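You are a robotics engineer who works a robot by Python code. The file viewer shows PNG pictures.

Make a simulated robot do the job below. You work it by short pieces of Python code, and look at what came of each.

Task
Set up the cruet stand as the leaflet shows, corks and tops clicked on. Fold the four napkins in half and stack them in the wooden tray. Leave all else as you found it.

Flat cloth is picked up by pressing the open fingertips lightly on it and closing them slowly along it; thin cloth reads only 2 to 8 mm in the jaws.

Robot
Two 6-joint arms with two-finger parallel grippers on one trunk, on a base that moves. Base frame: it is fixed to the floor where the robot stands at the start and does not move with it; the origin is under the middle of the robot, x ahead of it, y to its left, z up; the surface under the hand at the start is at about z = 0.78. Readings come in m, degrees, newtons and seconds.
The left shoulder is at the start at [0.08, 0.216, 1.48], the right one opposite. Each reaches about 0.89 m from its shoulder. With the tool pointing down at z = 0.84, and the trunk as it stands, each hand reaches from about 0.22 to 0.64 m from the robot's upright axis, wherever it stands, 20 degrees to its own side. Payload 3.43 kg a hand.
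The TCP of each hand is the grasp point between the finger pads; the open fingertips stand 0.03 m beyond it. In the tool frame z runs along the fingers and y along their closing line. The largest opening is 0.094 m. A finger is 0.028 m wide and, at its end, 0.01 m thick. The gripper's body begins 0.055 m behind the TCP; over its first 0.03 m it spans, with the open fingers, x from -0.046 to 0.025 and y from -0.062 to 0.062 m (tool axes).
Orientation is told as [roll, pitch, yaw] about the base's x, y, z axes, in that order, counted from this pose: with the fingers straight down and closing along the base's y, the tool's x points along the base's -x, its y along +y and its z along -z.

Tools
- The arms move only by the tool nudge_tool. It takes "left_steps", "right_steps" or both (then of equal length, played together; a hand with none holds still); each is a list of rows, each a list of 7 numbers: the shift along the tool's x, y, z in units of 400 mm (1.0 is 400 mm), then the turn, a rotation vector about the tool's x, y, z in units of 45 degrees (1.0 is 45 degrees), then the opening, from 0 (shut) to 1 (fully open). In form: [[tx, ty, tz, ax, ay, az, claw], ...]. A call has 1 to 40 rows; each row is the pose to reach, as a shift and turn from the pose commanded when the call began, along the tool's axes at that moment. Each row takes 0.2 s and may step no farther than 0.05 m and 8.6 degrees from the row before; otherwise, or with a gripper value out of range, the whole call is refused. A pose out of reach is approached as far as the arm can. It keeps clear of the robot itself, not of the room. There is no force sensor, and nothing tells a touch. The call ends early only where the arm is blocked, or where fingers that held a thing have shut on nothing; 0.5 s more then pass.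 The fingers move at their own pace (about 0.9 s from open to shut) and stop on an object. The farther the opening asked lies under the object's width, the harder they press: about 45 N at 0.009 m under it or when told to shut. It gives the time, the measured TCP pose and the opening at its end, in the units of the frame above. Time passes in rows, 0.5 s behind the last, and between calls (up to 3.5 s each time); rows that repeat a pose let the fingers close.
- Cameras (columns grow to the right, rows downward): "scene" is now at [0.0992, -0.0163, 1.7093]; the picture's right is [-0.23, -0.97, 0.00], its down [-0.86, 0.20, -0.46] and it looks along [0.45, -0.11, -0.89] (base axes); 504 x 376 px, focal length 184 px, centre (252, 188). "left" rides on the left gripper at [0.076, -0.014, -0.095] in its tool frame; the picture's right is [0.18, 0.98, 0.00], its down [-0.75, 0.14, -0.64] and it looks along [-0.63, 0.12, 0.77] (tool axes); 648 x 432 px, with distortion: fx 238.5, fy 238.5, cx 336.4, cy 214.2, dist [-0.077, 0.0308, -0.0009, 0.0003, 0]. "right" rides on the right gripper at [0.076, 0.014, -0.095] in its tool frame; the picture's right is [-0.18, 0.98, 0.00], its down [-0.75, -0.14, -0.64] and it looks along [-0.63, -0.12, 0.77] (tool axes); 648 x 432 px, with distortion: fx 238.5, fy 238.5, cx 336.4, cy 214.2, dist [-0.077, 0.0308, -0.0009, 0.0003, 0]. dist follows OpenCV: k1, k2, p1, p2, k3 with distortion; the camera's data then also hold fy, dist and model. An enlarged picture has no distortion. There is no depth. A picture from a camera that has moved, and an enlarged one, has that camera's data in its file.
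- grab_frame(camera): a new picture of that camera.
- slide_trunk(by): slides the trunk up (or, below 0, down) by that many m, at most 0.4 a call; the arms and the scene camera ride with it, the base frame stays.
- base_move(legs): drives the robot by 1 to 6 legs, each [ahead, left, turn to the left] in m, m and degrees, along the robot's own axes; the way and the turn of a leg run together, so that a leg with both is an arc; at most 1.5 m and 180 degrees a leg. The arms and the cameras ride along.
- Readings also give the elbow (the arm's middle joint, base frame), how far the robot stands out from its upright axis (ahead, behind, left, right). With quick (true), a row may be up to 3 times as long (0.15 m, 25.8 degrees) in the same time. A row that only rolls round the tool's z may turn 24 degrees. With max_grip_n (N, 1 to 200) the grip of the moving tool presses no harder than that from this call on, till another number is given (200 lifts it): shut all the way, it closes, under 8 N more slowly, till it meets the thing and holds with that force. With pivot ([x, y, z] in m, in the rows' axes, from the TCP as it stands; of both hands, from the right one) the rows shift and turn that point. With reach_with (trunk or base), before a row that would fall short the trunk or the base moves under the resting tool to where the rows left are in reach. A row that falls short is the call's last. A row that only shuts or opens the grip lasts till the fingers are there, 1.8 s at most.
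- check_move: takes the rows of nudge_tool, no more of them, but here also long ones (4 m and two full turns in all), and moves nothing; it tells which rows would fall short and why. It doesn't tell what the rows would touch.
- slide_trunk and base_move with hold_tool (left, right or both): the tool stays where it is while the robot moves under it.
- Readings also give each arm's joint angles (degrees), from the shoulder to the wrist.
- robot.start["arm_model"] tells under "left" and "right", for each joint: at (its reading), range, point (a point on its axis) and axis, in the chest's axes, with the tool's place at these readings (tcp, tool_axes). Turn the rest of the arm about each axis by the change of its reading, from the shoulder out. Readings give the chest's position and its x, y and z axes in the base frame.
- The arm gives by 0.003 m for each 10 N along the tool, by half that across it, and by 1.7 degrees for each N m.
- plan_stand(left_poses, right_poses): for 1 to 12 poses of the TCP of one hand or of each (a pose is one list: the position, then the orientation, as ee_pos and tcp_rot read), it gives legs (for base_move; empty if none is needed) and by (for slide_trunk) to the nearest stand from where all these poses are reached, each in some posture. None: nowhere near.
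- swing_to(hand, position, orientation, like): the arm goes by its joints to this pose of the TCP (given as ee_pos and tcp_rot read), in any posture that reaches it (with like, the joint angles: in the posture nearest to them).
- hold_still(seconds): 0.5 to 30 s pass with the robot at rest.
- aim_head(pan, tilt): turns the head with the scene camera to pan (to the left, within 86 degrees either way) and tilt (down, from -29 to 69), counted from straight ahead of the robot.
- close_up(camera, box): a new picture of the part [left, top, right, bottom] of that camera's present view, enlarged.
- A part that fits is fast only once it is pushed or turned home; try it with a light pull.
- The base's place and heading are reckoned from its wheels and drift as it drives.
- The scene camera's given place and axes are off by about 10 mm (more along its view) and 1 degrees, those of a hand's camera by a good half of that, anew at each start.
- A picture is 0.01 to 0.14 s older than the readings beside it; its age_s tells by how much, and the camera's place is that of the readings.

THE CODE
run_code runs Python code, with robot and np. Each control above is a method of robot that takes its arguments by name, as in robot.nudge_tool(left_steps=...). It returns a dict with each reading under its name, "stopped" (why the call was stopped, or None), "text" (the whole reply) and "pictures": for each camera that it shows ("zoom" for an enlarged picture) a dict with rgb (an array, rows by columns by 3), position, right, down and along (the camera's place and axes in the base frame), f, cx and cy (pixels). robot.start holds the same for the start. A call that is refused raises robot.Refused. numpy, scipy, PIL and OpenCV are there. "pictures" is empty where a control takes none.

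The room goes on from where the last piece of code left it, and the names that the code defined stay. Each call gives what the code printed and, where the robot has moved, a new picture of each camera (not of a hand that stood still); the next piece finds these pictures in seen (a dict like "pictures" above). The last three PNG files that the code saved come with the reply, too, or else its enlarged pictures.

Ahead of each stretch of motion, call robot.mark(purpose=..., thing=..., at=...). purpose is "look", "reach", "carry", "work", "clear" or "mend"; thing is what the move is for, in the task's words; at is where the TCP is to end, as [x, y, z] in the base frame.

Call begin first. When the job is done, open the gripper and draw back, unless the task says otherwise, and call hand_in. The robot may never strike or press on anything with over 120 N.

Request:
begin()

```text
The code runs in /workdir/runs/start0.
clock: 0.0
left_ee_pos: [0.4398, 0.138, 0.9448]
left_tcp_rot: [0.0, -0.1, 0.0]
left_opening: 0.094
left_joint angles: [-12.2, 1.9, 0.0, 100.3, 0.0, -102.1, 12.2]
left_elbow: [0.128, 0.205, 1.119]
right_ee_pos: [0.4182, -0.1928, 1.0044]
right_tcp_rot: [0.0, 0.0, 0.1]
right_opening: 0.094
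right_joint angles: [-3.9, -0.7, 0.0, 114.1, 0.0, -113.5, 3.8]
right_elbow: [0.113, -0.213, 1.117]
trunk travel left (down, up): [-0.811, 0.029]
robot x, y, heading: [-0.0003, -0.0019, 0.0]
stands out: [0.48, 0.33, 0.3, 0.3]
chest position: [0.0003, 0.0, 1.4798]
chest axes: [[1.0, 0.0, -0.0002], [0.0, 1.0, 0.0], [0.0002, 0.0, 1.0]]
head pan, tilt: [-13.3, 62.4]
at 0 s; pictures: scene, right, left
```

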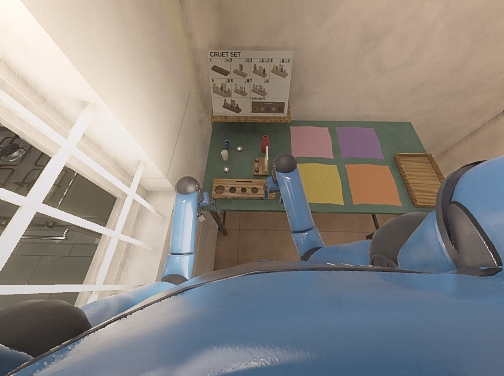

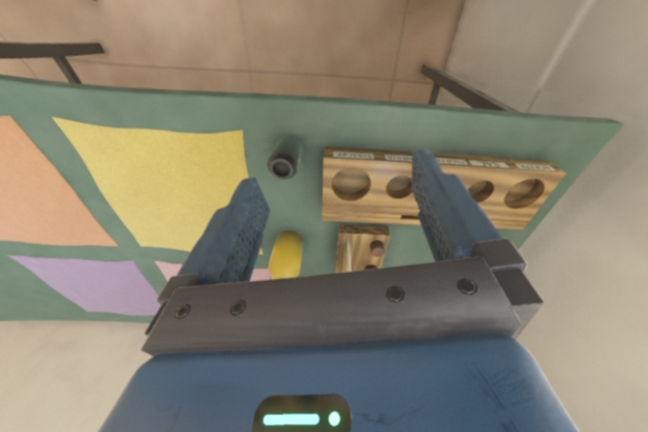

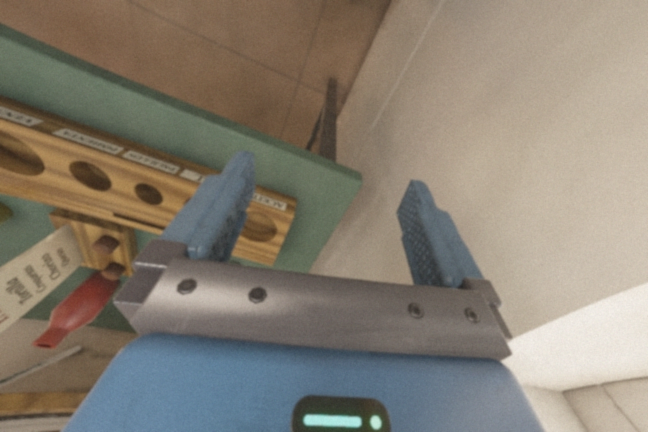

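```python
from PIL import Image
print(robot.start.keys())
print(robot.start['arm_model'])
def save(p,name,scale=1):
    im=Image.fromarray(np.asarray(p['rgb']).astype(np.uint8))
    if scale!=1: im=im.resize((int(im.width*scale),int(im.height*scale)),Image.LANCZOS)
    im.save(name)
r=robot.close_up(camera='scene',box=[205,45,297,125]); print(r['text']); print({k:(v if k!='rgb' else v.shape) for k,v in r['pictures']['zoom'].items()})
save(r['pictures']['zoom'],'a.png')
r=robot.close_up(camera='scene',box=[200,120,300,210]); save(r['pictures']['zoom'],'b.png')
r=robot.close_up(camera='scene',box=[280,110,450,220]); save(r['pictures']['zoom'],'c.png')
```

```text
dict_keys(['stopped', 'text', 'clock', 'left_ee_pos', 'left_tcp_rot', 'left_opening', 'left_joint angles', 'left_elbow', 'right_ee_pos', 'right_tcp_rot', 'right_opening', 'right_joint angles', 'right_elbow', 'trunk travel left (down, up)', 'robot x, y, heading', 'stands out', 'chest position', 'chest axes', 'head pan, tilt', 'pictures', 'arm_model'])
{'left': {'at': [-12.17, 1.93, 0.0, 100.29, 0.02, -102.07, 12.22], 'range': [[-107.0, 107.0], [-66.0, 124.0], [0.0, 0.0], [2.0, 147.0], [-164.0, 164.0], [-115.0, 115.0], [-172.0, 172.0]], 'point': [[0.0797, 0.2156, 0.1021], [0.0797, 0.2156, 0.0002], [0.0833, 0.2149, -0.1084], [0.1279, 0.2053, -0.3608], [0.2326, 0.1827, -0.3754], [0.4389, 0.1382, -0.3297], [0.4391, 0.1382, -0.3997]], 'axis': [[-0.0002, 0.0, 1.0], [-0.2107, -0.9775, 0.0], [0.0, 0.0, 0.0], [-0.2107, -0.9775, 0.0], [-0.9554, 0.206, -0.2118], [-0.2108, -0.9775, 0.0003], [-0.0026, 0.0009, 1.0]], 'slides': [False, False, False, False, False, False, False], 'tcp': [0.4395, 0.138, -0.5347], 'tool_axes': [[-1.0, -0.0008, -0.0026], [-0.0008, 1.0, -0.0009], [0.0026, -0.0009, -1.0]]}, 'right': {'at': [-3.88, -0.67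, 0.0, 114.12, -0.02, -113.47, 3.82], 'range': [[-107.0, 107.0], [-66.0, 124.0], [0.0, 0.0], [2.0, 147.0], [-164.0, 164.0], [-115.0, 115.0], [-172.0, 172.0]], 'point': [[0.0797, -0.2156, 0.1021], [0.0797, -0.2156, 0.0002], [0.0785, -0.2157, -0.1085], [0.1125, -0.2134, -0.3626], [0.2202, -0.2061, -0.3561], [0.4179, -0.1927, -0.2701], [0.4179, -0.1927, -0.3401]], 'axis': [[0.0002, 0.0, -1.0], [0.0677, -0.9977, 0.0], [0.0, 0.0, 0.0], [0.0677, -0.9977, 0.0], [0.9152, 0.0621, 0.3982], [0.0675, -0.9977, 0.0003], [0.0001, -0.0003, -1.0]], 'slides': [False, False, False, False, False, False, False], 'tcp': [0.4179, -0.1928, -0.4751], 'tool_axes': [[-1.0, -0.001, -0.0001], [-0.001, 1.0, -0.0003], [0.0001, -0.0003, -1.0]]}}
4.70 times; it has an f, cx and cy of its own
{'position': array([ 0.0992, -0.0163,  1.7093]), 'right': array([-0.2304, -0.9731,  0.    ]), 'down': array([-0.8625,  0.2043, -0.4629]), 'along': array([ 0.4505, -0.1067, -0.8864]), 'f': 863.0, 'cx': 256.7, 'cy': 672.1, 'age_s': 0.032, 'rgb': (376, 504, 3)}
at 0 s; pictures: a.png, b.png, c.png
```

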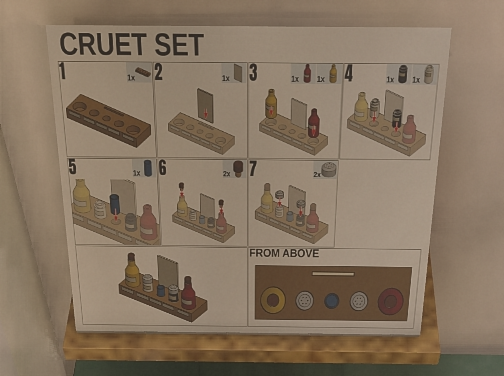

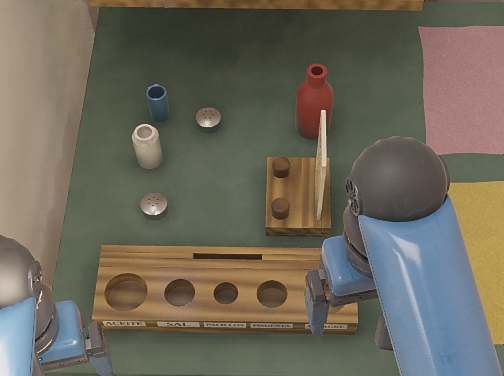

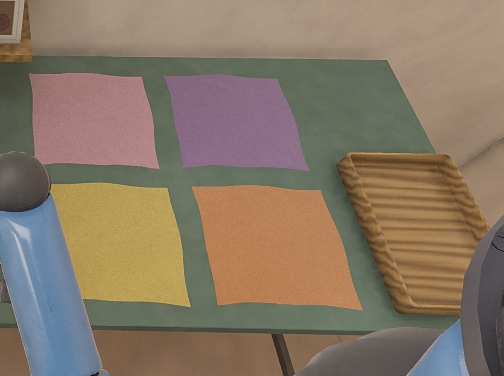

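```python
def zoom(cam,box,name,scale=2):
    r=robot.close_up(camera=cam,box=box); p=r['pictures']['zoom']; save(p,name,scale); return p
zoom('scene',[208,55,253,88],'a.png')
zoom('scene',[248,55,293,88],'b.png')
zoom('scene',[210,78,292,120],'c.png')
```

```text
at 0 s; pictures: a.png, b.png, c.png
```

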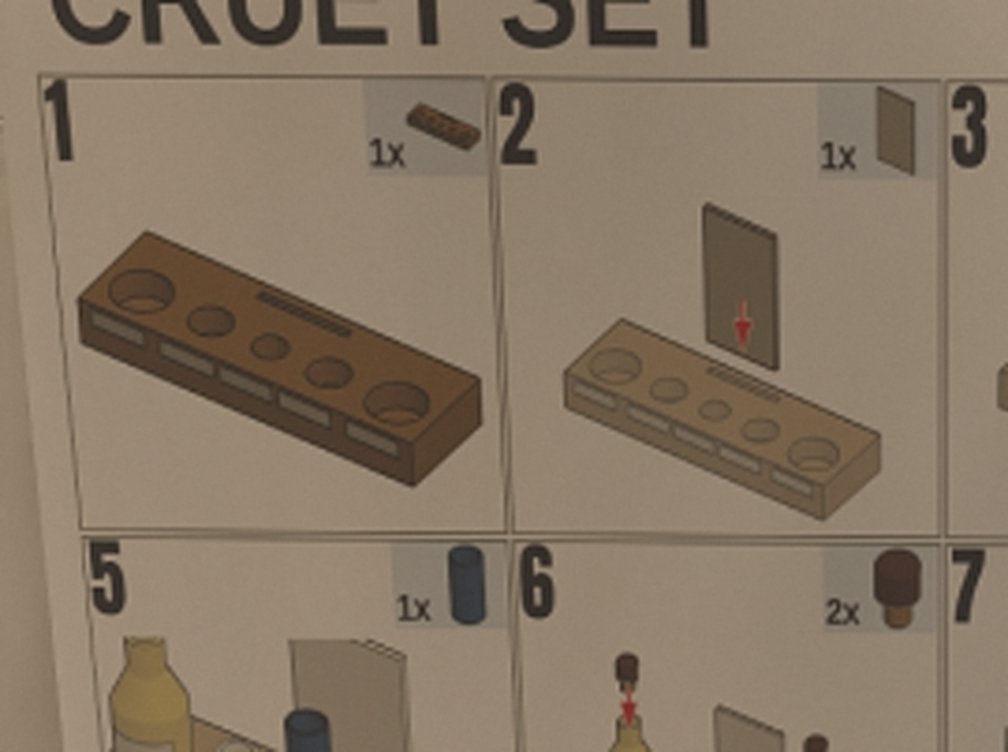

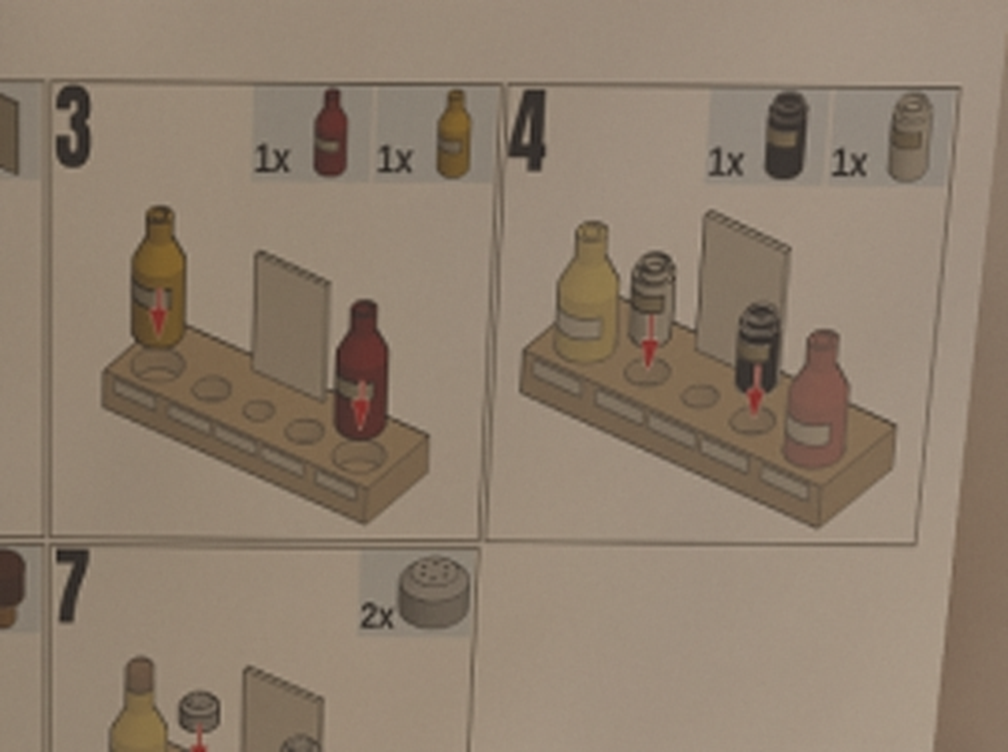

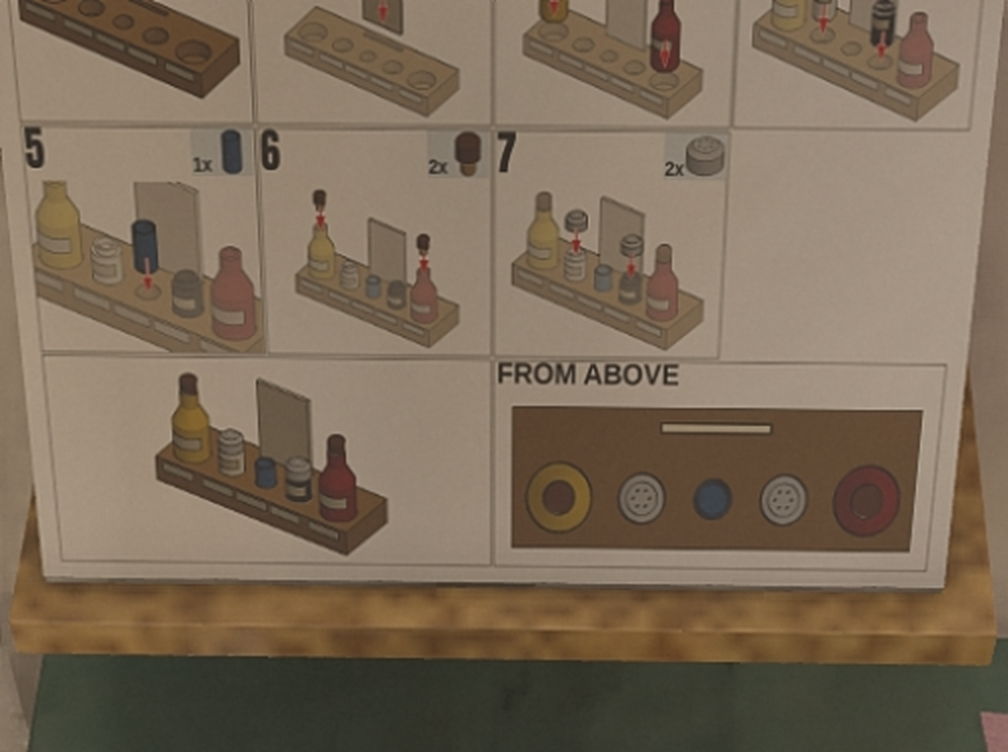

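```python
zoom('right',[250,120,430,290],'a.png',1.5)
zoom('right',[320,130,580,290],'b.png',1.5)
zoom('left',[0,90,310,370],'c.png',1.5)
```

```text
at 0 s; pictures: a.png, b.png, c.png
```

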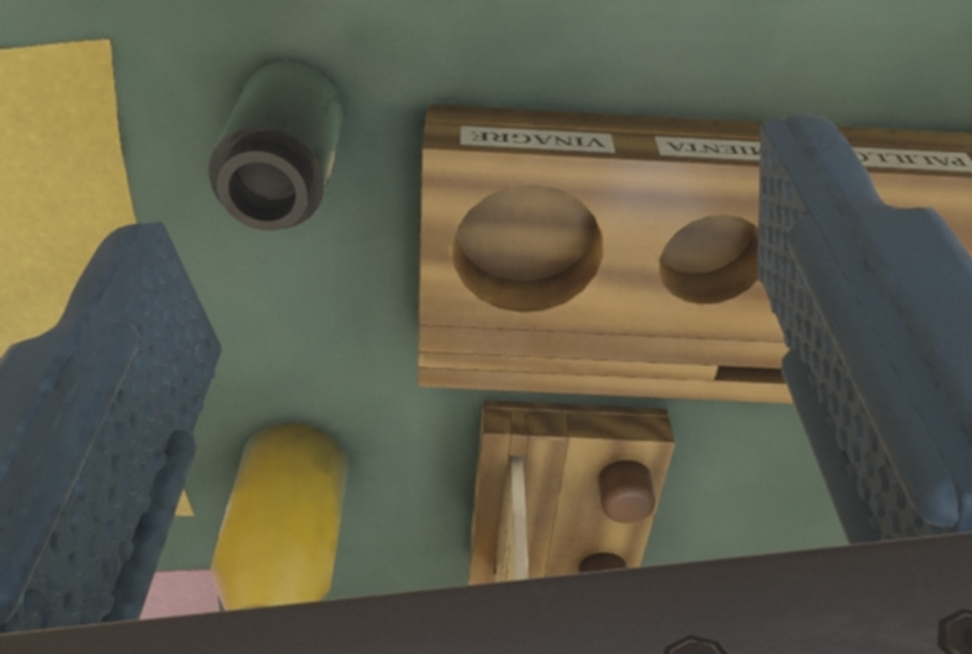

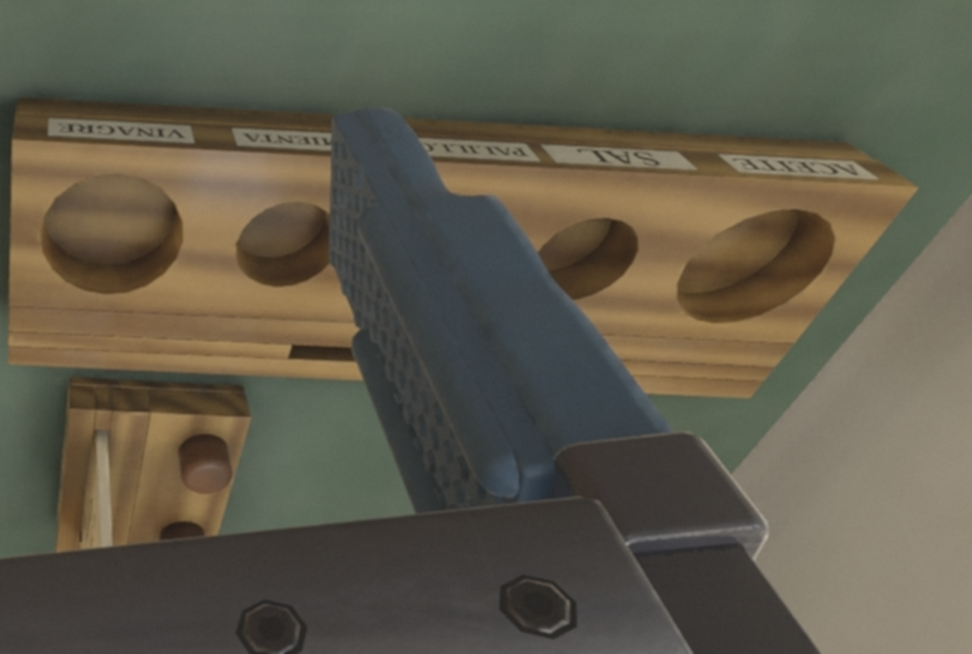

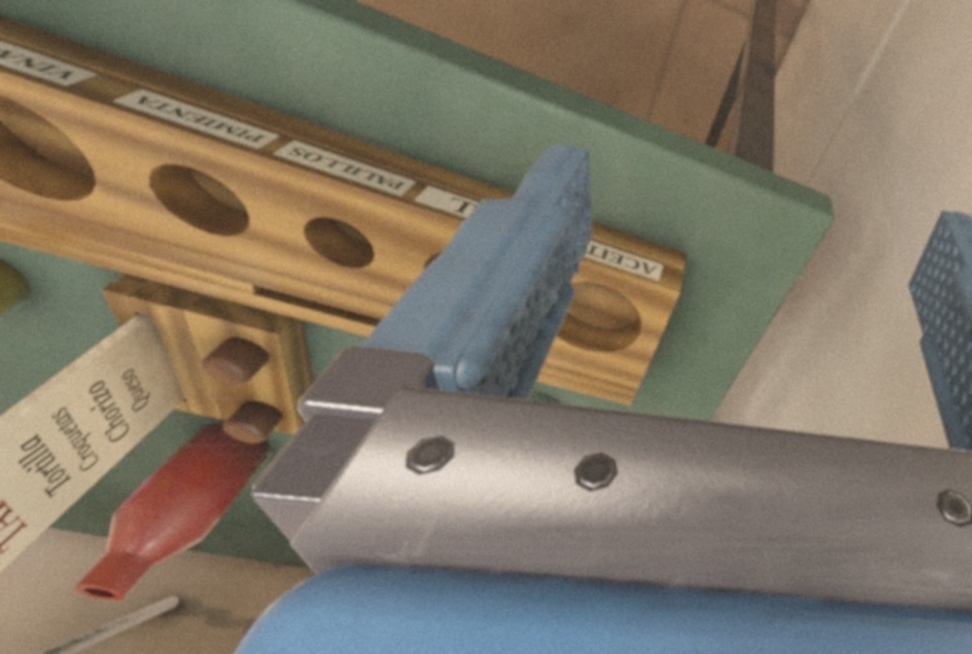

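```python
zoom('scene',[212,132,256,176],'a.png',2)
zoom('scene',[242,128,292,180],'b.png',2)
zoom('scene',[208,168,282,208],'c.png',2)
```

```text
at 0 s; pictures: a.png, b.png, c.png
```

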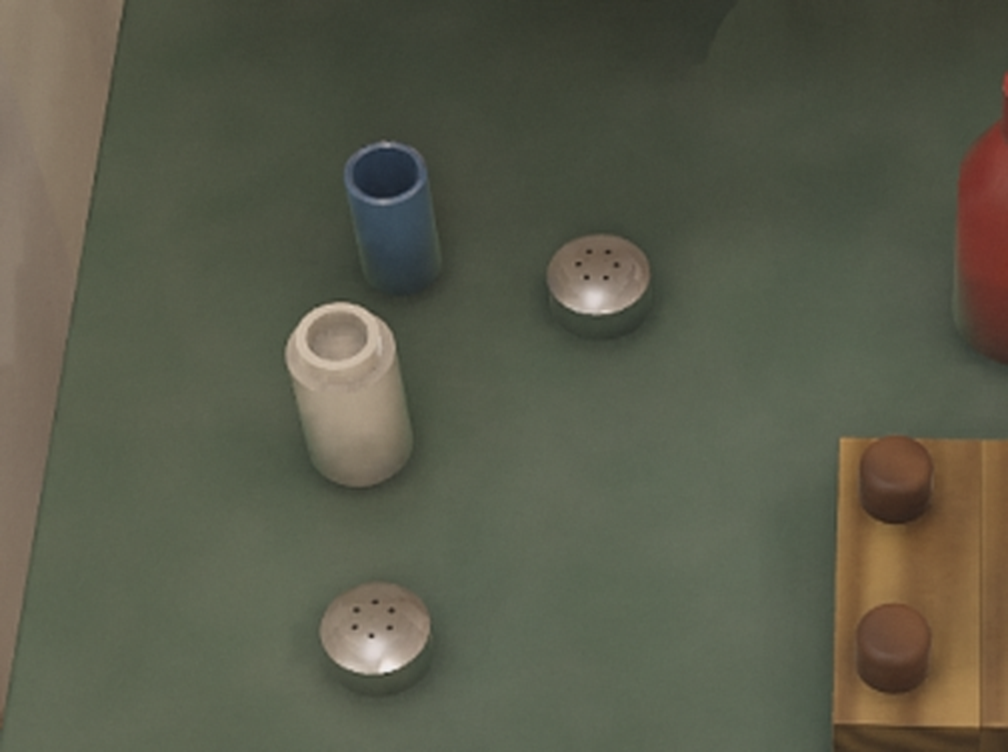

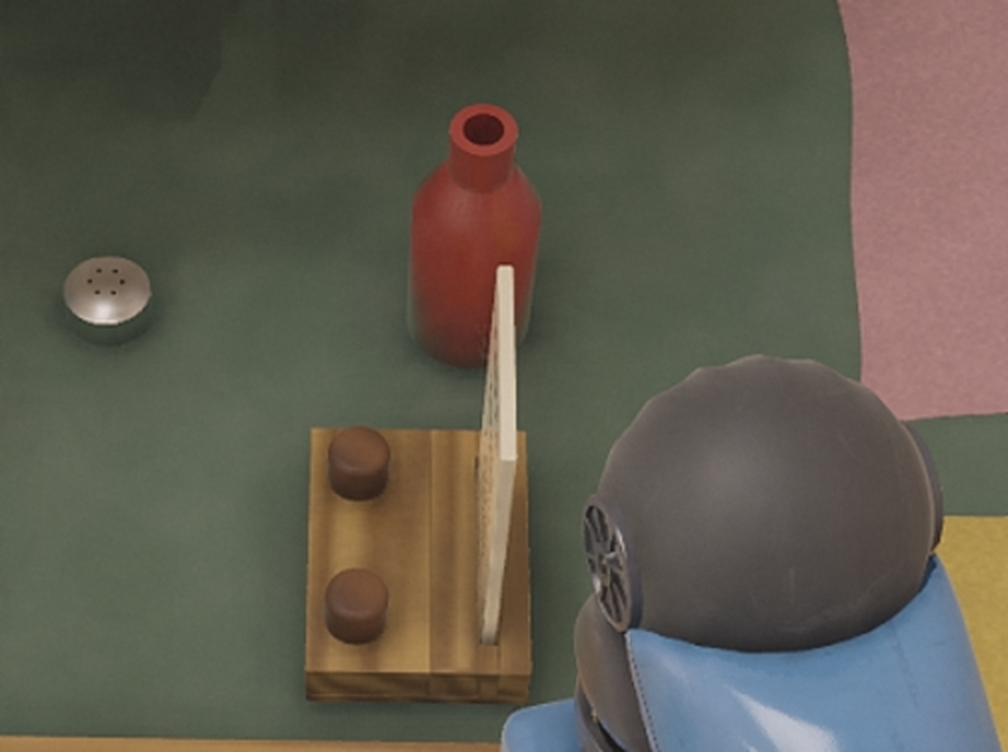

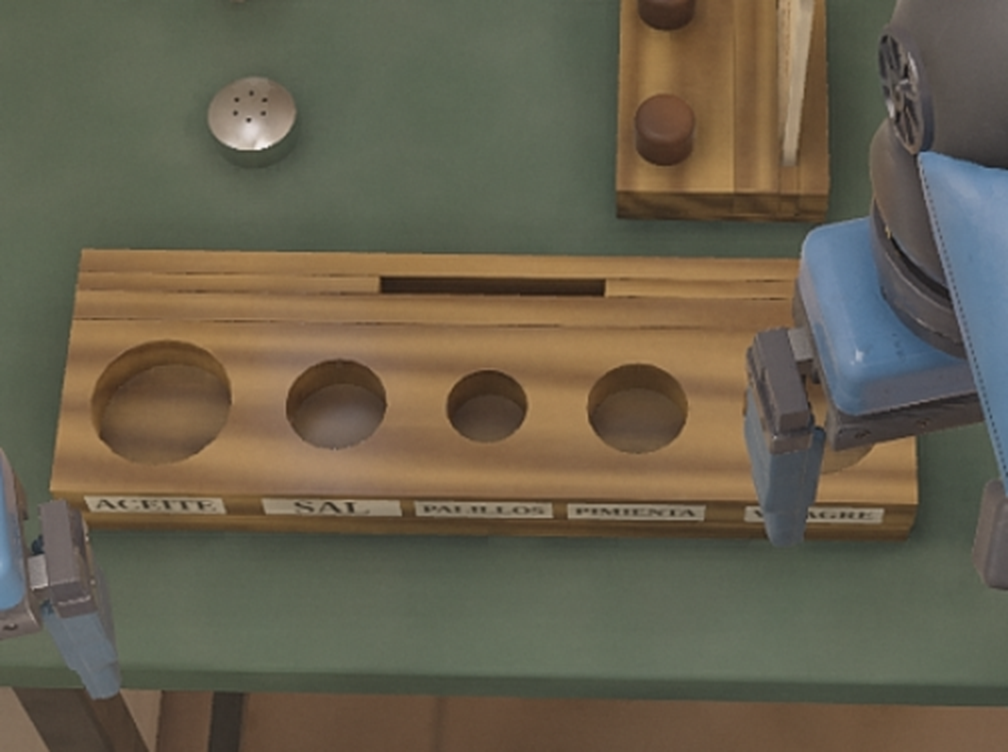

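```python
import cv2, pickle
from scipy.spatial.transform import Rotation as Rot
from PIL import ImageDraw
np.set_printoptions(precision=4,suppress=True,linewidth=160)
R0=np.diag([-1.,1,-1])
def Rrpy(rpy): return Rot.from_euler('xyz',rpy,degrees=True).as_matrix()@R0
def rpyR(R): return Rot.from_matrix(R@R0.T).as_euler('xyz',degrees=True)
ST=dict(robot.start)
def camR(p): 
    M=np.stack([p['right'],p['down'],p['along']],1); U,_,Vt=np.linalg.svd(M); return U@Vt
def ray(p,u,v):
    if 'dist' in p and p['dist'] is not None:
        K=np.array([[p['f'],0,p['cx']],[0,p.get('fy',p['f']),p['cy']],[0,0,1.]])
        x,y=cv2.undistortPointsIter(np.array([[[u,v]]],float),K,np.array(p['dist'],float),None,None,(3,50,1e-9))[0,0]
    else: x,y=(u-p['cx'])/p['f'],(v-p['cy'])/p['f']
    d=camR(p)@np.array([x,y,1.]); return np.array(p['position'],float),d/np.linalg.norm(d)
def bp(p,u,v,z):
    o,d=ray(p,u,v); return o+d*(z-o[2])/d[2]
def proj(p,P):
    P=np.atleast_2d(P); q=(P-p['position'])@camR(p); x=q[:,0]/q[:,2]; y=q[:,1]/q[:,2]
    if 'dist' in p and p['dist'] is not None:
        k1,k2,p1,p2,k3=p['dist']; r2=x*x+y*y; s=1+k1*r2+k2*r2*r2+k3*r2**3
        x,y=x*s+2*p1*x*y+p2*(r2+2*x*x), y*s+p1*(r2+2*y*y)+2*p2*x*y
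    return np.stack([p['f']*x+p['cx'],p.get('fy',p['f'])*y+p['cy']],1)
def tri(rays):
    A=np.zeros((3,3));b=np.zeros(3)
    for o,d in rays:
        M=np.eye(3)-np.outer(d,d);A+=M;b+=M@o
    X=np.linalg.solve(A,b); return X,[round(float(np.linalg.norm(np.cross(X-o,d))),4) for o,d in rays]
for c,p in robot.start['pictures'].items(): print(c,{k:(v if k!='rgb' else v.shape) for k,v in p.items()})
def topdown(p,x0,x1,y0,y1,z,res=0.001):
    xs=np.arange(x1,x0,-res); ys=np.arange(y1,y0,-res)
    X,Y=np.meshgrid(xs,ys,indexing='ij'); uv=proj(p,np.stack([X.ravel(),Y.ravel(),np.full(X.size,z)],1)).astype(np.float32)
    return cv2.remap(np.asarray(p['rgb']).astype(np.uint8),uv[:,0].reshape(X.shape),uv[:,1].reshape(X.shape),cv2.INTER_CUBIC)
def grid(img,x1,y1,res,step=0.1):
    im=Image.fromarray(img); d=ImageDraw.Draw(im)
    for x in np.arange(np.floor(x1/step)*step,x1-img.shape[0]*res,-step):
        r=(x1-x)/res; d.line([(0,r),(im.width,r)],fill=(255,255,255),width=1); d.text((2,r),'%.2f'%x,fill=(255,255,0))
    for y in np.arange(np.floor(y1/step)*step,y1-img.shape[1]*res,-step):
        c=(y1-y)/res; d.line([(c,0),(c,im.height)],fill=(255,255,255),width=1); d.text((c+2,2),'%.2f'%y,fill=(255,255,0))
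    return im
p=robot.close_up(camera='scene',box=[190,90,460,240])['pictures']['zoom']
grid(topdown(p,0.0,1.1,-1.25,0.3,0.78,0.0012),1.1,0.3,0.0012).save('a.png')
save(robot.start['pictures']['scene'],'b.png',2.5)
```

```text
scene {'position': array([ 0.0992, -0.0163,  1.7093]), 'right': array([-0.2304, -0.9731,  0.    ]), 'down': array([-0.8625,  0.2043, -0.4629]), 'along': array([ 0.4505, -0.1067, -0.8864]), 'f': 183.6, 'cx': 252.0, 'cy': 188.0, 'age_s': 0.032, 'rgb': (376, 504, 3)}
right {'position': array([ 0.3432, -0.1783,  1.0985]), 'right': array([0.183 , 0.9831, 0.0002]), 'down': array([ 0.7542, -0.1405,  0.6414]), 'along': array([ 0.6306, -0.1173, -0.7671]), 'f': 238.5, 'cx': 336.4, 'cy': 214.2, 'fy': 238.5, 'dist': array([-0.077 ,  0.0308, -0.0009,  0.0003,  0.    ]), 'model': 'radial', 'age_s': 0.028, 'rgb': (432, 648, 3)}
left {'position': array([0.3635, 0.1226, 1.0398]), 'right': array([-0.1851,  0.9828, -0.0006]), 'down': array([0.7521, 0.1421, 0.6435]), 'along': array([ 0.6324,  0.1187, -0.7655]), 'f': 238.5, 'cx': 336.4, 'cy': 214.2, 'fy': 238.5, 'dist': array([-0.077 ,  0.0308, -0.0009,  0.0003,  0.    ]), 'model': 'radial', 'age_s': 0.037, 'rgb': (432, 648, 3)}
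at 0 s; pictures: a.png, b.png
```

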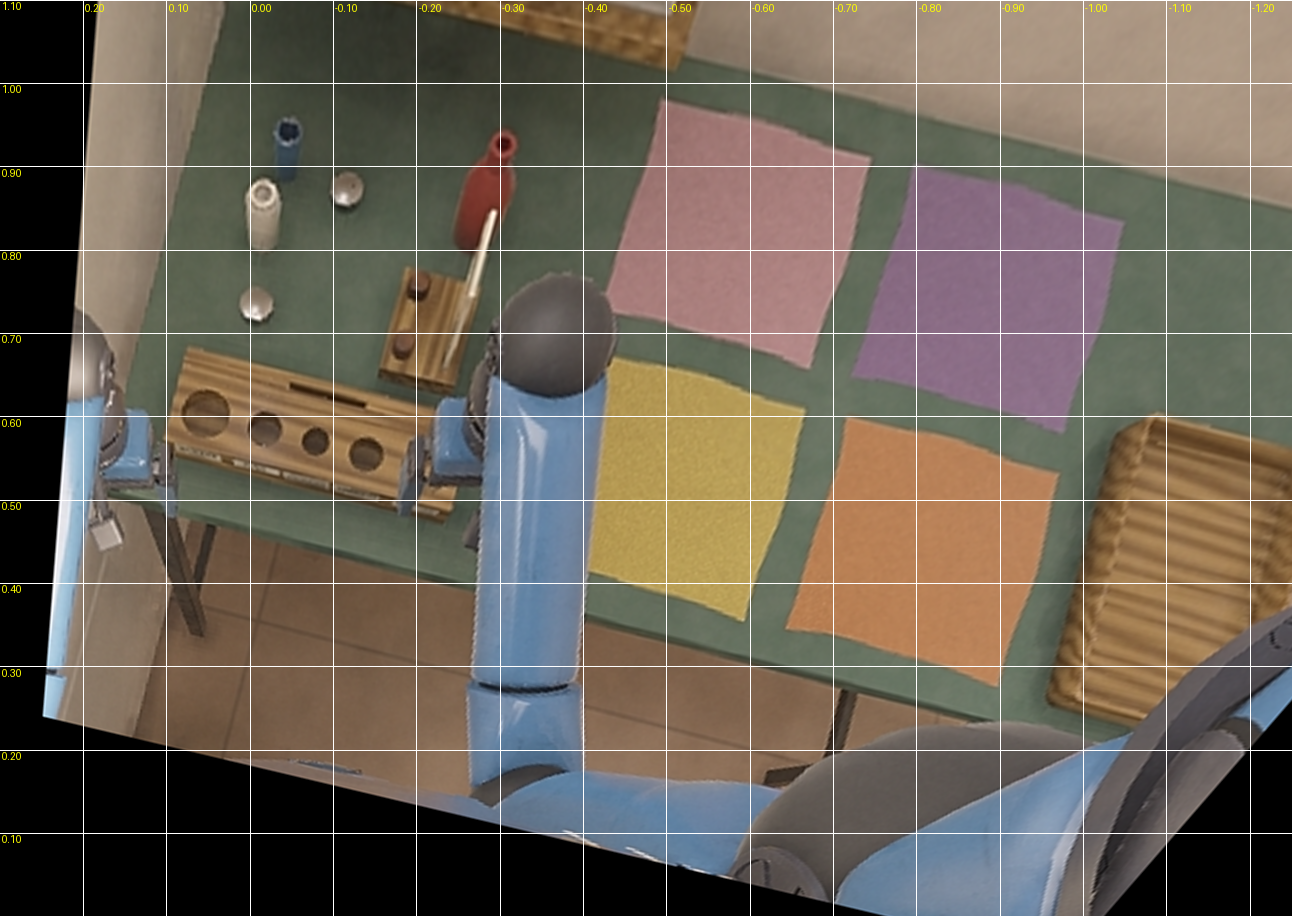

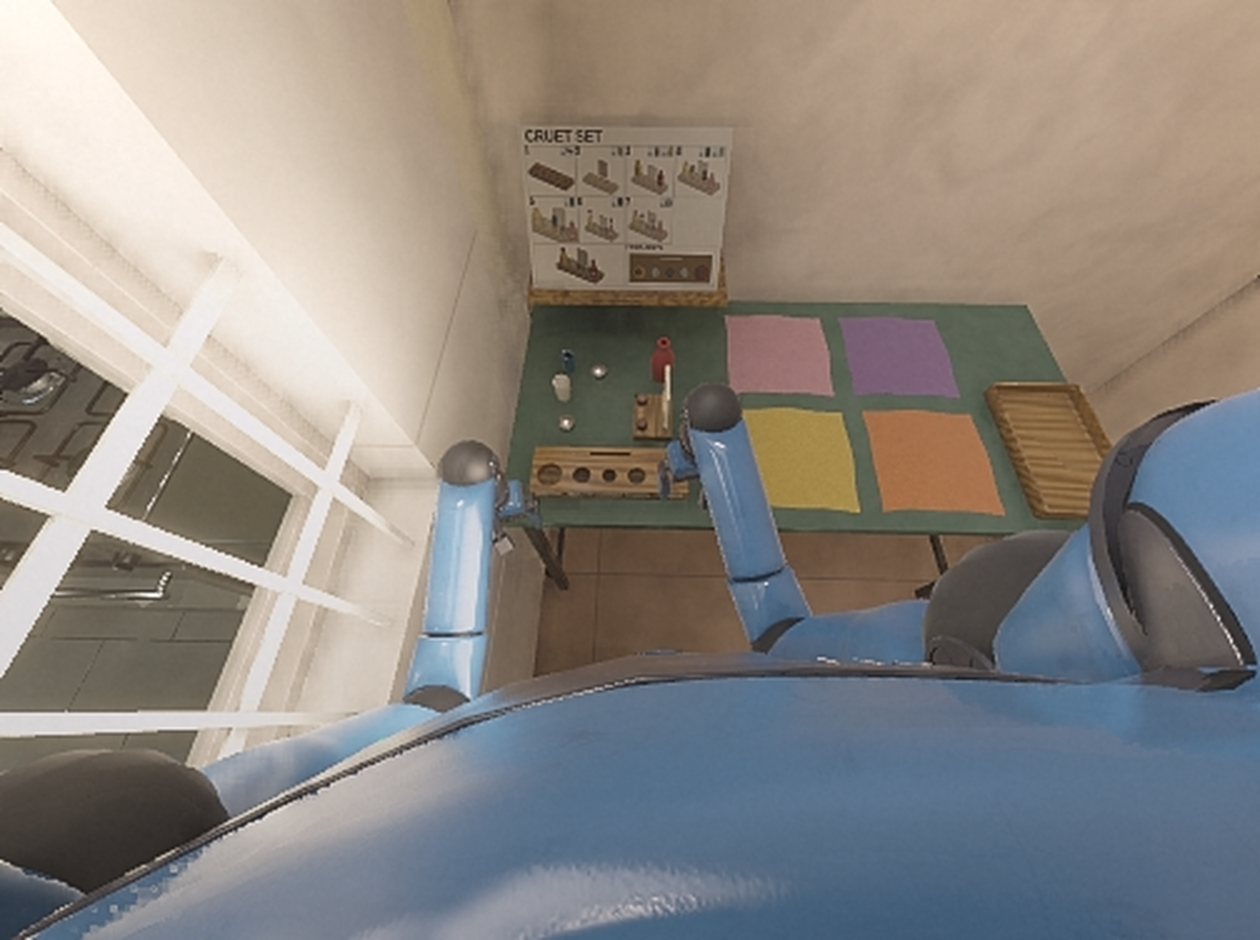

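```python
LOG=[]
def Z(cam,box,name=None,scale=None):
    r=robot.close_up(camera=cam,box=[float(b) for b in box]); p=dict(r['pictures']['zoom']); 
    s=scale or (2 if cam=='scene' else 1.5)
    im=Image.fromarray(np.asarray(p['rgb']).astype(np.uint8)); im=im.resize((int(im.width*s),int(im.height*s)),Image.LANCZOS)
    p['rgb']=np.asarray(im); p['f']*=s; p['cx']*=s; p['cy']*=s
    if 'fy' in p: p['fy']*=s
    p['cam']=cam; p['st']={k:v for k,v in ST.items() if k not in('pictures','text','arm_model')}
    LOG.append(p); p['id']=len(LOG)-1
    if name: im.save(name)
    return p
sa=Z('scene',[212,132,256,176]); sb=Z('scene',[242,128,292,180]); sc=Z('scene',[208,168,282,208])
ra=Z('right',[250,120,430,290]); rb=Z('right',[320,130,580,290]); lc=Z('left',[0,90,310,370])
print({k:(v if k not in('rgb','st') else 0) for k,v in ra.items()})
print('FR',tri([ray(sc,918,504),ray(ra,422,147)]))
print('FL',tri([ray(sc,50,491),ray(rb,917,187),ray(lc,684,290)]))
print('BL',tri([ray(sc,82,249),ray(rb,752,397),ray(lc,634,402)]))
print('pim',tri([ray(sc,637,408),ray(ra,710,258),ray(lc,199,200)]))
print('pal',tri([ray(sc,487,406),ray(lc,338,242)]))
print('ace',tri([ray(sc,161,401),ray(rb,756,264)]))
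print('FRbot',tri([ray(sc,909,540),ray(ra,428,106)]))
print('cork',tri([ray(sb,357,594),ray(ra,628,499),ray(lc,225,368)]))
print('redmouth',tri([ray(sb,483,130),ray(lc,100,592)]))
print('holderFL',tri([ray(sb,306,671),ray(ra,675,442)]))
s0=robot.start['pictures']['scene']
for uv in [(537,600),(535,665),(565,587),(944,572),(915,595)]: print(uv,bp(s0,uv[0]/2.5,uv[1]/2.5,0))
```

```text
{'position': array([ 0.3432, -0.1783,  1.0985]), 'right': array([0.183 , 0.9831, 0.0002]), 'down': array([ 0.7542, -0.1405,  0.6414]), 'along': array([ 0.6306, -0.1173, -0.7671]), 'f': 900.0, 'cx': 471.90000000000003, 'cy': 362.4, 'age_s': 0.028, 'rgb': 0, 'cam': 'right', 'st': 0, 'id': 3}
FR (array([ 0.415 , -0.2007,  0.9477]), [0.0003, 0.0003])
FL (array([0.5545, 0.1036, 0.8196]), [0.0062, 0.0022, 0.0051])
BL (array([0.6594, 0.0778, 0.8196]), [0.0073, 0.0024, 0.0058])
pim (array([ 0.5409, -0.1288,  0.8157]), [0.008, 0.004, 0.0049])
pal (array([ 0.5599, -0.0755,  0.8081]), [0.0053, 0.0053])
ace (array([0.5742, 0.0488, 0.831 ]), [0.0003, 0.0003])
FRbot (array([ 0.4154, -0.2006,  0.9232]), [0.0028, 0.0028])
cork (array([ 0.6692, -0.1705,  0.8181]), [0.0094, 0.0056, 0.005])
redmouth (array([ 0.833 , -0.2659,  0.8916]), [0.0077, 0.0077])
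holderFL (array([ 0.6253, -0.1461,  0.8303]), [0.0036, 0.0036])
(537, 600) [0.524  0.2329 0.    ]
(535, 665) [0.3071 0.2702 0.    ]
(565, 587) [0.5472 0.1253 0.    ]
(944, 572) [ 0.274  -1.2724  0.    ]
(915, 595) [ 0.2216 -1.1225  0.    ]
at 0 s; pictures: 018_zoom.png, 019_zoom.png, 020_zoom.png
```

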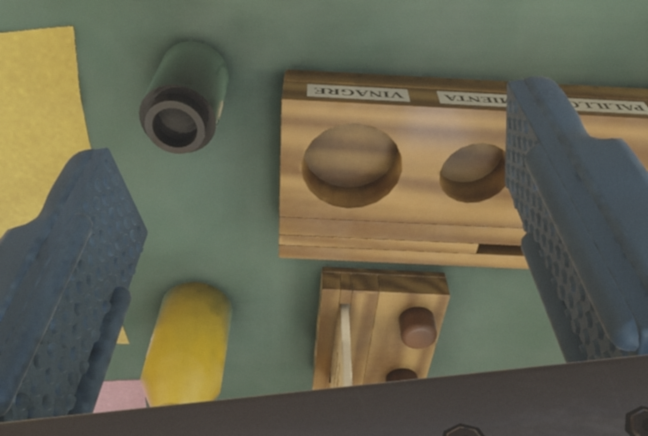

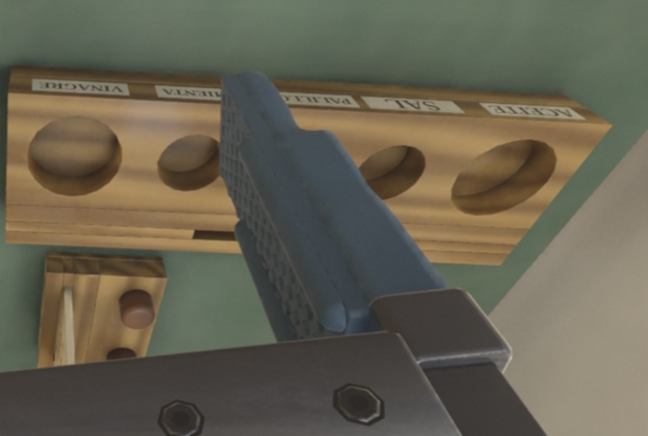

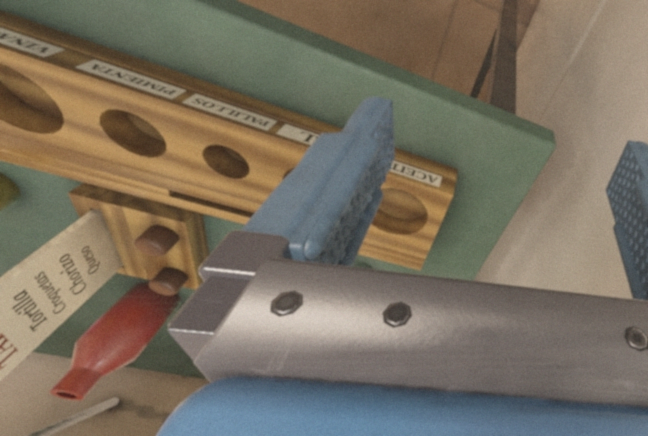

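```python
def height(p,base,top,zb):
    B=bp(p,*base,zb); o,d=ray(p,*top); t=np.dot(B[:2]-o[:2],d[:2])/np.dot(d[:2],d[:2]); T=o+t*d; return B,T
print('red',height(sb,(468,315),(483,130),0.78))
print('salt',height(sa,(360,443),(338,334),0.78))
print('cup',height(sa,(400,262),(385,172),0.78))
print('top1',height(sa,(378,650),(375,630),0.78))
print('top2',height(sa,(601,297),(598,275),0.78))
print('stand',height(sc,(909,540),(918,504),0.78))
print('holder',height(sb,(306,699),(306,671),0.78))
print('card',height(sb,(488,643),(507,458),0.81), bp(sb,505,267,0.94))
print('pepper',height(ra,(290,102),(268,188),0.78))
print('yellow',bp(ra,293,468,0.78))
for n,uv in dict(ace=(161,401),sal=(336,404),pal=(487,406),pim=(637,408),s1=(380,276),s2=(606,279),s3=(606,296),FL=(50,491),FR=(918,504),BL=(82,249),aceL=(91,401),aceR=(232,401),salL=(286,404),salR=(387,404),palL=(446,406),palR=(528,406)).items(): print(n,bp(sc,*uv,0.82))
for n,uv in dict(FR=(422,147),BR=(419,385),vin=(528,247),pim=(710,258)).items(): print('r',n,bp(ra,*uv,0.82))
for n,uv in dict(FL=(684,290),BL=(634,402),pim=(199,200),pal=(338,242)).items(): print('l',n,bp(lc,*uv,0.82))
AM=robot.start['arm_model']
def fk(hand,q):
    m=AM[hand]; R=np.eye(3); t=np.zeros(3); pts=[]
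    for i in range(7):
        a=np.array(m['axis'][i]); pnt=np.array(m['point'][i]); pts.append(R@pnt+t)
        if np.linalg.norm(a)<0.5: continue
        Ri=Rot.from_rotvec(a/np.linalg.norm(a)*np.radians(q[i]-m['at'][i])).as_matrix()
        t=R@(pnt-Ri@pnt)+t; R=R@Ri
    return R@np.array(m['tcp'])+t, R@np.array(m['tool_axes']).T, pts
from scipy.optimize import least_squares
def ik(hand,P,R,q0=None):
    m=AM[hand]; idx=[0,1,3,4,5,6]; q0=np.array(m['at'] if q0 is None else q0,float)
    def f(x):
        q=np.zeros(7); q[idx]=x; p,Rr,_=fk(hand,q)
        return np.r_[p-P,0.2*Rot.from_matrix(Rr@R.T).as_rotvec()]
    s=least_squares(f,q0[idx],xtol=1e-7); q=np.zeros(7); q[idx]=s.x
    rg=np.array(m['range']); marg=min(min(q[i]-rg[i,0],rg[i,1]-q[i]) for i in idx)
    return q,float(np.linalg.norm(s.fun)),marg
for h in ['left','right']: print(fk(h,AM[h]['at'])[:2])
```

```text
red (array([ 0.8217, -0.2698,  0.78  ]), array([ 0.822 , -0.2689,  0.8955]))
salt (array([ 0.8156, -0.0164,  0.78  ]), array([ 0.8156, -0.0167,  0.8422]))
cup (array([ 0.8955, -0.0451,  0.78  ]), array([ 0.8955, -0.0454,  0.8296]))
top1 (array([ 0.7253, -0.0077,  0.78  ]), array([ 0.7253, -0.0082,  0.7925]))
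top2 (array([ 0.8616, -0.1156,  0.78  ]), array([ 0.8617, -0.1153,  0.7926]))
stand (array([ 0.4696, -0.233 ,  0.78  ]), array([ 0.4697, -0.2327,  0.8148]))
holder (array([ 0.6453, -0.1536,  0.78  ]), array([ 0.6453, -0.1535,  0.8016]))
card (array([ 0.6363, -0.2261,  0.81  ]), array([ 0.6368, -0.2247,  0.9331])) [ 0.7159 -0.2454  0.94  ]
pepper (array([ 0.4687, -0.2703,  0.78  ]), array([ 0.4703, -0.268 ,  0.8427]))
yellow [ 0.6575 -0.3298  0.78  ]
ace [0.5805 0.0495 0.82  ]
sal [ 0.5631 -0.0182  0.82  ]
pal [ 0.5484 -0.0766  0.82  ]
pim [ 0.5337 -0.1346  0.82  ]
s1 [ 0.6168 -0.0465  0.82  ]
s2 [ 0.5941 -0.1363  0.82  ]
s3 [ 0.5864 -0.1344  0.82  ]
FL [0.5513 0.0978 0.82  ]
FR [ 0.4676 -0.2314  0.82  ]
BL [0.6577 0.0705 0.82  ]
aceL [0.587  0.0767 0.82  ]
aceR [0.574  0.0219 0.82  ]
salL [0.5677 0.0012 0.82  ]
salR [ 0.5584 -0.038   0.82  ]
palL [ 0.5521 -0.0607  0.82  ]
palR [ 0.5446 -0.0925  0.82  ]
r FR [ 0.4763 -0.2201  0.82  ]
r BR [ 0.5801 -0.2445  0.82  ]
r vin [ 0.522  -0.1908  0.82  ]
r pim [ 0.539  -0.1256  0.82  ]
l FL [0.5551 0.1087 0.82  ]
l BL [0.6581 0.0838 0.82  ]
l pim [ 0.5417 -0.1217  0.82  ]
l pal [ 0.5557 -0.065   0.82  ]
(array([ 0.4395,  0.138 , -0.5347]), array([[-1.    , -0.0008,  0.0026],
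       [-0.0008,  1.    , -0.0009],
       [-0.0026, -0.0009, -1.    ]]))
(array([ 0.4179, -0.1928, -0.4751]), array([[-1.    , -0.001 ,  0.0001],
       [-0.001 ,  1.    , -0.0003],
       [-0.0001, -0.0003, -1.    ]]))
at 0 s; pictures: none, as the robot has not moved
```

```python
TH=-14.2
def Rz(a): return Rot.from_euler('z',a,degrees=True).as_matrix()
def Ry(a): return Rot.from_euler('y',a,degrees=True).as_matrix()
def Rx(a): return Rot.from_euler('x',a,degrees=True).as_matrix()
def toT(P): return Rz(-TH)@np.array(P,float)
def frT(P): return Rz(TH)@np.array(P,float)
items=dict(red=(0.827,-0.259,0.90),salt=(0.82,-0.005,0.85),cup=(0.90,-0.034,0.84),top1=(0.73,0.003,0.812),top2=(0.867,-0.104,0.812),card=(0.681,-0.224,0.93),pepper=(0.469,-0.27,0.85),yellow=(0.657,-0.33,0.90),cork1=(0.67,-0.165,0.835),cork2=(0.745,-0.185,0.835),
 ace=(0.585,0.06,0.92),sal=(0.568,-0.007,0.87),pal=(0.553,-0.065,0.86),pim=(0.539,-0.124,0.87),vin=(0.522,-0.191,0.92),slot=(0.606,-0.08,0.93))
IT={k:toT(v) for k,v in items.items()}
for k,v in IT.items(): print(k,v)
def test(ur,vr,dz,hand='left',verbose=False):
    worst=[]
    for k,v in IT.items():
        for up in (0,0.07 if v[2]>0.89 else 0.10):
            P=v+[-ur,-vr,up-1.48-dz]
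            q,e,m=ik(hand,P,R0)
            worst.append((round(m if e<1e-3 else -e*1000,1),k,up))
    worst.sort(); return worst[:4]
for ur in (0.17,0.2,0.23):
  for dz in (0,-0.05,-0.1,-0.15):
    print(ur,dz,test(ur,-0.15,dz))
for uv in [(520,524),(1000,533)]: print('edge',toT(bp(s0,uv[0]/2.5,uv[1]/2.5,0.78)))
print('edge l',toT(bp(lc,830,200,0.78)),toT(bp(lc,400,30,0.78)))
```

```text
red [ 0.8653 -0.0482  0.9   ]
salt [0.7962 0.1963 0.85  ]
cup [0.8808 0.1878 0.84  ]
top1 [0.707 0.182 0.812]
top2 [0.866  0.1119 0.812 ]
card [ 0.7151 -0.0501  0.93  ]
pepper [ 0.5209 -0.1467  0.85  ]
yellow [ 0.7179 -0.1588  0.9   ]
cork1 [0.69   0.0044 0.835 ]
cork2 [0.7676 0.0034 0.835 ]
ace [0.5524 0.2017 0.92  ]
sal [0.5524 0.1325 0.87  ]
pal [0.552  0.0726 0.86  ]
pim [0.5529 0.012  0.87  ]
vin [ 0.5529 -0.0571  0.92  ]
slot [0.6071 0.0711 0.93  ]
0.17 0 [(-73.2, 'cup', 0), (-71.0, 'top2', 0), (-35.0, 'red', 0), (-30.7, 'cup', 0.1)]
0.17 -0.05 [(-50.4, 'cup', 0), (-46.4, 'top2', 0), (-15.9, 'red', 0), (-14.1, 'cup', 0.1)]
0.17 -0.1 [(-30.7, 'cup', 0), (-24.9, 'top2', 0), (np.float64(-15.4), 'slot', 0.07), (np.float64(-14.7), 'vin', 0.07)]
0.17 -0.15 [(np.float64(-24.6), 'slot', 0.07), (np.float64(-24.4), 'vin', 0.07), (np.float64(-24.2), 'ace', 0.07), (np.float64(-21.3), 'pim', 0.1)]
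0.2 0 [(-53.8, 'cup', 0), (-51.8, 'top2', 0), (-15.7, 'red', 0), (-11.2, 'cup', 0.1)]
0.2 -0.05 [(-30.9, 'cup', 0), (-27.0, 'top2', 0), (np.float64(-7.0), 'slot', 0.07), (np.float64(-5.5), 'vin', 0.07)]
0.2 -0.1 [(np.float64(-16.6), 'slot', 0.07), (np.float64(-15.4), 'vin', 0.07), (np.float64(-15.3), 'ace', 0.07), (np.float64(-11.5), 'pim', 0.1)]
0.2 -0.15 [(np.float64(-26.4), 'slot', 0.07), (np.float64(-25.7), 'vin', 0.07), (np.float64(-25.5), 'ace', 0.07), (np.float64(-22.1), 'pim', 0.1)]
0.23 0 [(-34.9, 'cup', 0), (-33.1, 'top2', 0), (np.float64(2.2), 'slot', 0.07), (np.float64(4.3), 'ace', 0.07)]
0.23 -0.05 [(-11.9, 'cup', 0), (-8.1, 'top2', 0), (np.float64(-7.4), 'slot', 0.07), (np.float64(-5.4), 'ace', 0.07)]
0.23 -0.1 [(np.float64(-17.5), 'slot', 0.07), (np.float64(-15.7), 'ace', 0.07), (np.float64(-15.7), 'vin', 0.07), (np.float64(-11.5), 'card', 0.07)]
0.23 -0.15 [(np.float64(-27.9), 'slot', 0.07), (np.float64(-26.7), 'vin', 0.07), (np.float64(-26.5), 'ace', 0.07), (np.float64(-22.5), 'pim', 0.1)]
edge [0.4508 0.2506 0.78  ]
edge [ 0.4461 -0.7749  0.78  ]
edge l [0.4485 0.3006 0.78  ] [0.4529 0.0812 0.78  ]
at 0 s; pictures: none, as the robot has not moved
```

```python
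from scipy.spatial.transform import Slerp
def upd(r):
    global ST
    ST={**ST,**{k:v for k,v in r.items() if k!='pictures'}}
    if r.get('stopped'): print('STOPPED:',r['stopped'])
    return r
def pose(h): return np.array(ST[h+'_ee_pos'],float),Rrpy(ST[h+'_tcp_rot'])
def RT(yaw=0,tilt=0,roll=0): return Rz(TH+yaw)@Ry(-tilt)@Rx(roll)@R0
GRIP=dict(left=1.0,right=1.0)
def W(P=None,R=None,g=None,v=0.045,w=8.0,n=None): return dict(P=P,R=R,g=g,v=v,w=w,n=n)
def dense(h,wps,start=None,durs=None):
    P,R=start if start is not None else pose(h); g=GRIP[h]; segs=[]
    for i,w in enumerate(wps):
        P1=P if w['P'] is None else np.array(w['P'],float); R1=R if w['R'] is None else w['R']; g1=g if w['g'] is None else w['g']/0.094
        rv=Rot.from_matrix(R1@R.T).as_rotvec()
        T=max(np.linalg.norm(P1-P)/w['v'],np.degrees(np.linalg.norm(rv))/w['w'],w['n'] or 0,0.05)
        if durs is not None: T=durs[i]
        segs.append((T,P,P1,R,rv,g,g1)); P,R,g=P1,R1,g1
    return segs
def sample(segs,t):
    for s in segs:
        if t<=s[0]: break
        t-=s[0]
    else: t=s[0]
    a=min(max(t/s[0],0),1); return s[1]+(s[2]-s[1])*a, Rot.from_rotvec(s[4]*a).as_matrix()@s[3], s[5]+(s[6]-s[5])*a
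def mkrows(segs,smooth=1.5,N=None):
    T=sum(s[0] for s in segs); P0,Rs=segs[0][1],segs[0][3]
    N=N or int(np.ceil(T+smooth-1e-6)); k=(T+smooth)/N; rows=[]; poses=[]
    for i in range(1,N+1):
        ss=[sample(segs,t) for t in np.linspace(i*k-smooth,i*k,9)]
        P=np.mean([s[0] for s in ss],0); R=Rot.from_matrix([s[1] for s in ss]).mean().as_matrix(); g=float(np.clip(ss[-1][2],0,1))
        rows.append([*(Rs.T@(P-P0)/0.4),*(np.degrees(Rot.from_matrix(Rs.T@R).as_rotvec())/45),g]); poses.append((P,R))
    return [[float(x) for x in r] for r in rows],poses
CMD={}
def go(h,wps,start=None,smooth=1.5,check=False,**kw):
    rows,poses=mkrows(dense(h,wps,start),smooth)
    if check: r=robot.check_move(**{h+'_steps':rows}); print(len(rows),r['text']); return r
    r=upd(robot.nudge_tool(**{h+'_steps':rows},**kw)); GRIP[h]=rows[-1][6]; CMD[h]=poses[-1]
    P,R=pose(h); print(h,'rows',len(rows),'T',toT(P),'err',toT(P-poses[-1][0])*1000,'rot',ST[h+'_tcp_rot'],'open',ST[h+'_opening'],'q',ST[h+'_joint angles'],'t',ST['clock'])
    return r
robot.mark(purpose='reach',thing='menu card',at=frT([0.67,-0.05,1.02]).tolist())
r=go('left',[W([0.45,0.10,1.02],R0,g=0.05)])
d=Rz(7.1)@(frT([0.22,-0.15,0])-np.array([*ST['robot x, y, heading'][:2],0]))/0.9974
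r=upd(robot.base_move(legs=[[float(d[0]),float(d[1]),TH]])); print(r['text'])
```

```text
left rows 4 T [0.4114 0.2071 1.0203] err [-0.3632 -0.1951  0.3   ] rot [0.0, -0.2, 0.1] open 0.0499 q [-17.4, 7.3, 0.0, 107.6, 0.0, -114.8, 17.4] t 1.3
clock: 3.9
left_ee_pos: [0.6351, -0.2131, 1.0204]
left_tcp_rot: [-0.1, -0.2, -14.7]
left_opening: 0.0499
left_joint angles: [-17.4, 7.3, 0.0, 107.5, 0.0, -114.7, 17.4]
left_elbow: [0.378, -0.053, 1.125]
right_ee_pos: [0.5302, -0.4884, 1.0049]
right_tcp_rot: [-0.1, 0.0, -14.7]
right_opening: 0.094
right_joint angles: [-3.9, -0.6, 0.0, 114.0, 0.0, -113.4, 3.8]
right_elbow: [0.23, -0.432, 1.117]
trunk travel left (down, up): [-0.811, 0.029]
robot x, y, heading: [0.176, -0.1979, -14.8]
stands out: [0.5, 0.39, 0.32, 0.35]
chest position: [0.1744, -0.1949, 1.4798]
chest axes: [[0.9671, -0.2543, 0.0012], [0.2543, 0.9671, -0.0013], [-0.0008, 0.0015, 1.0]]
head pan, tilt: [-13.3, 62.4]
at 4 s; pictures: scene, right, left
```

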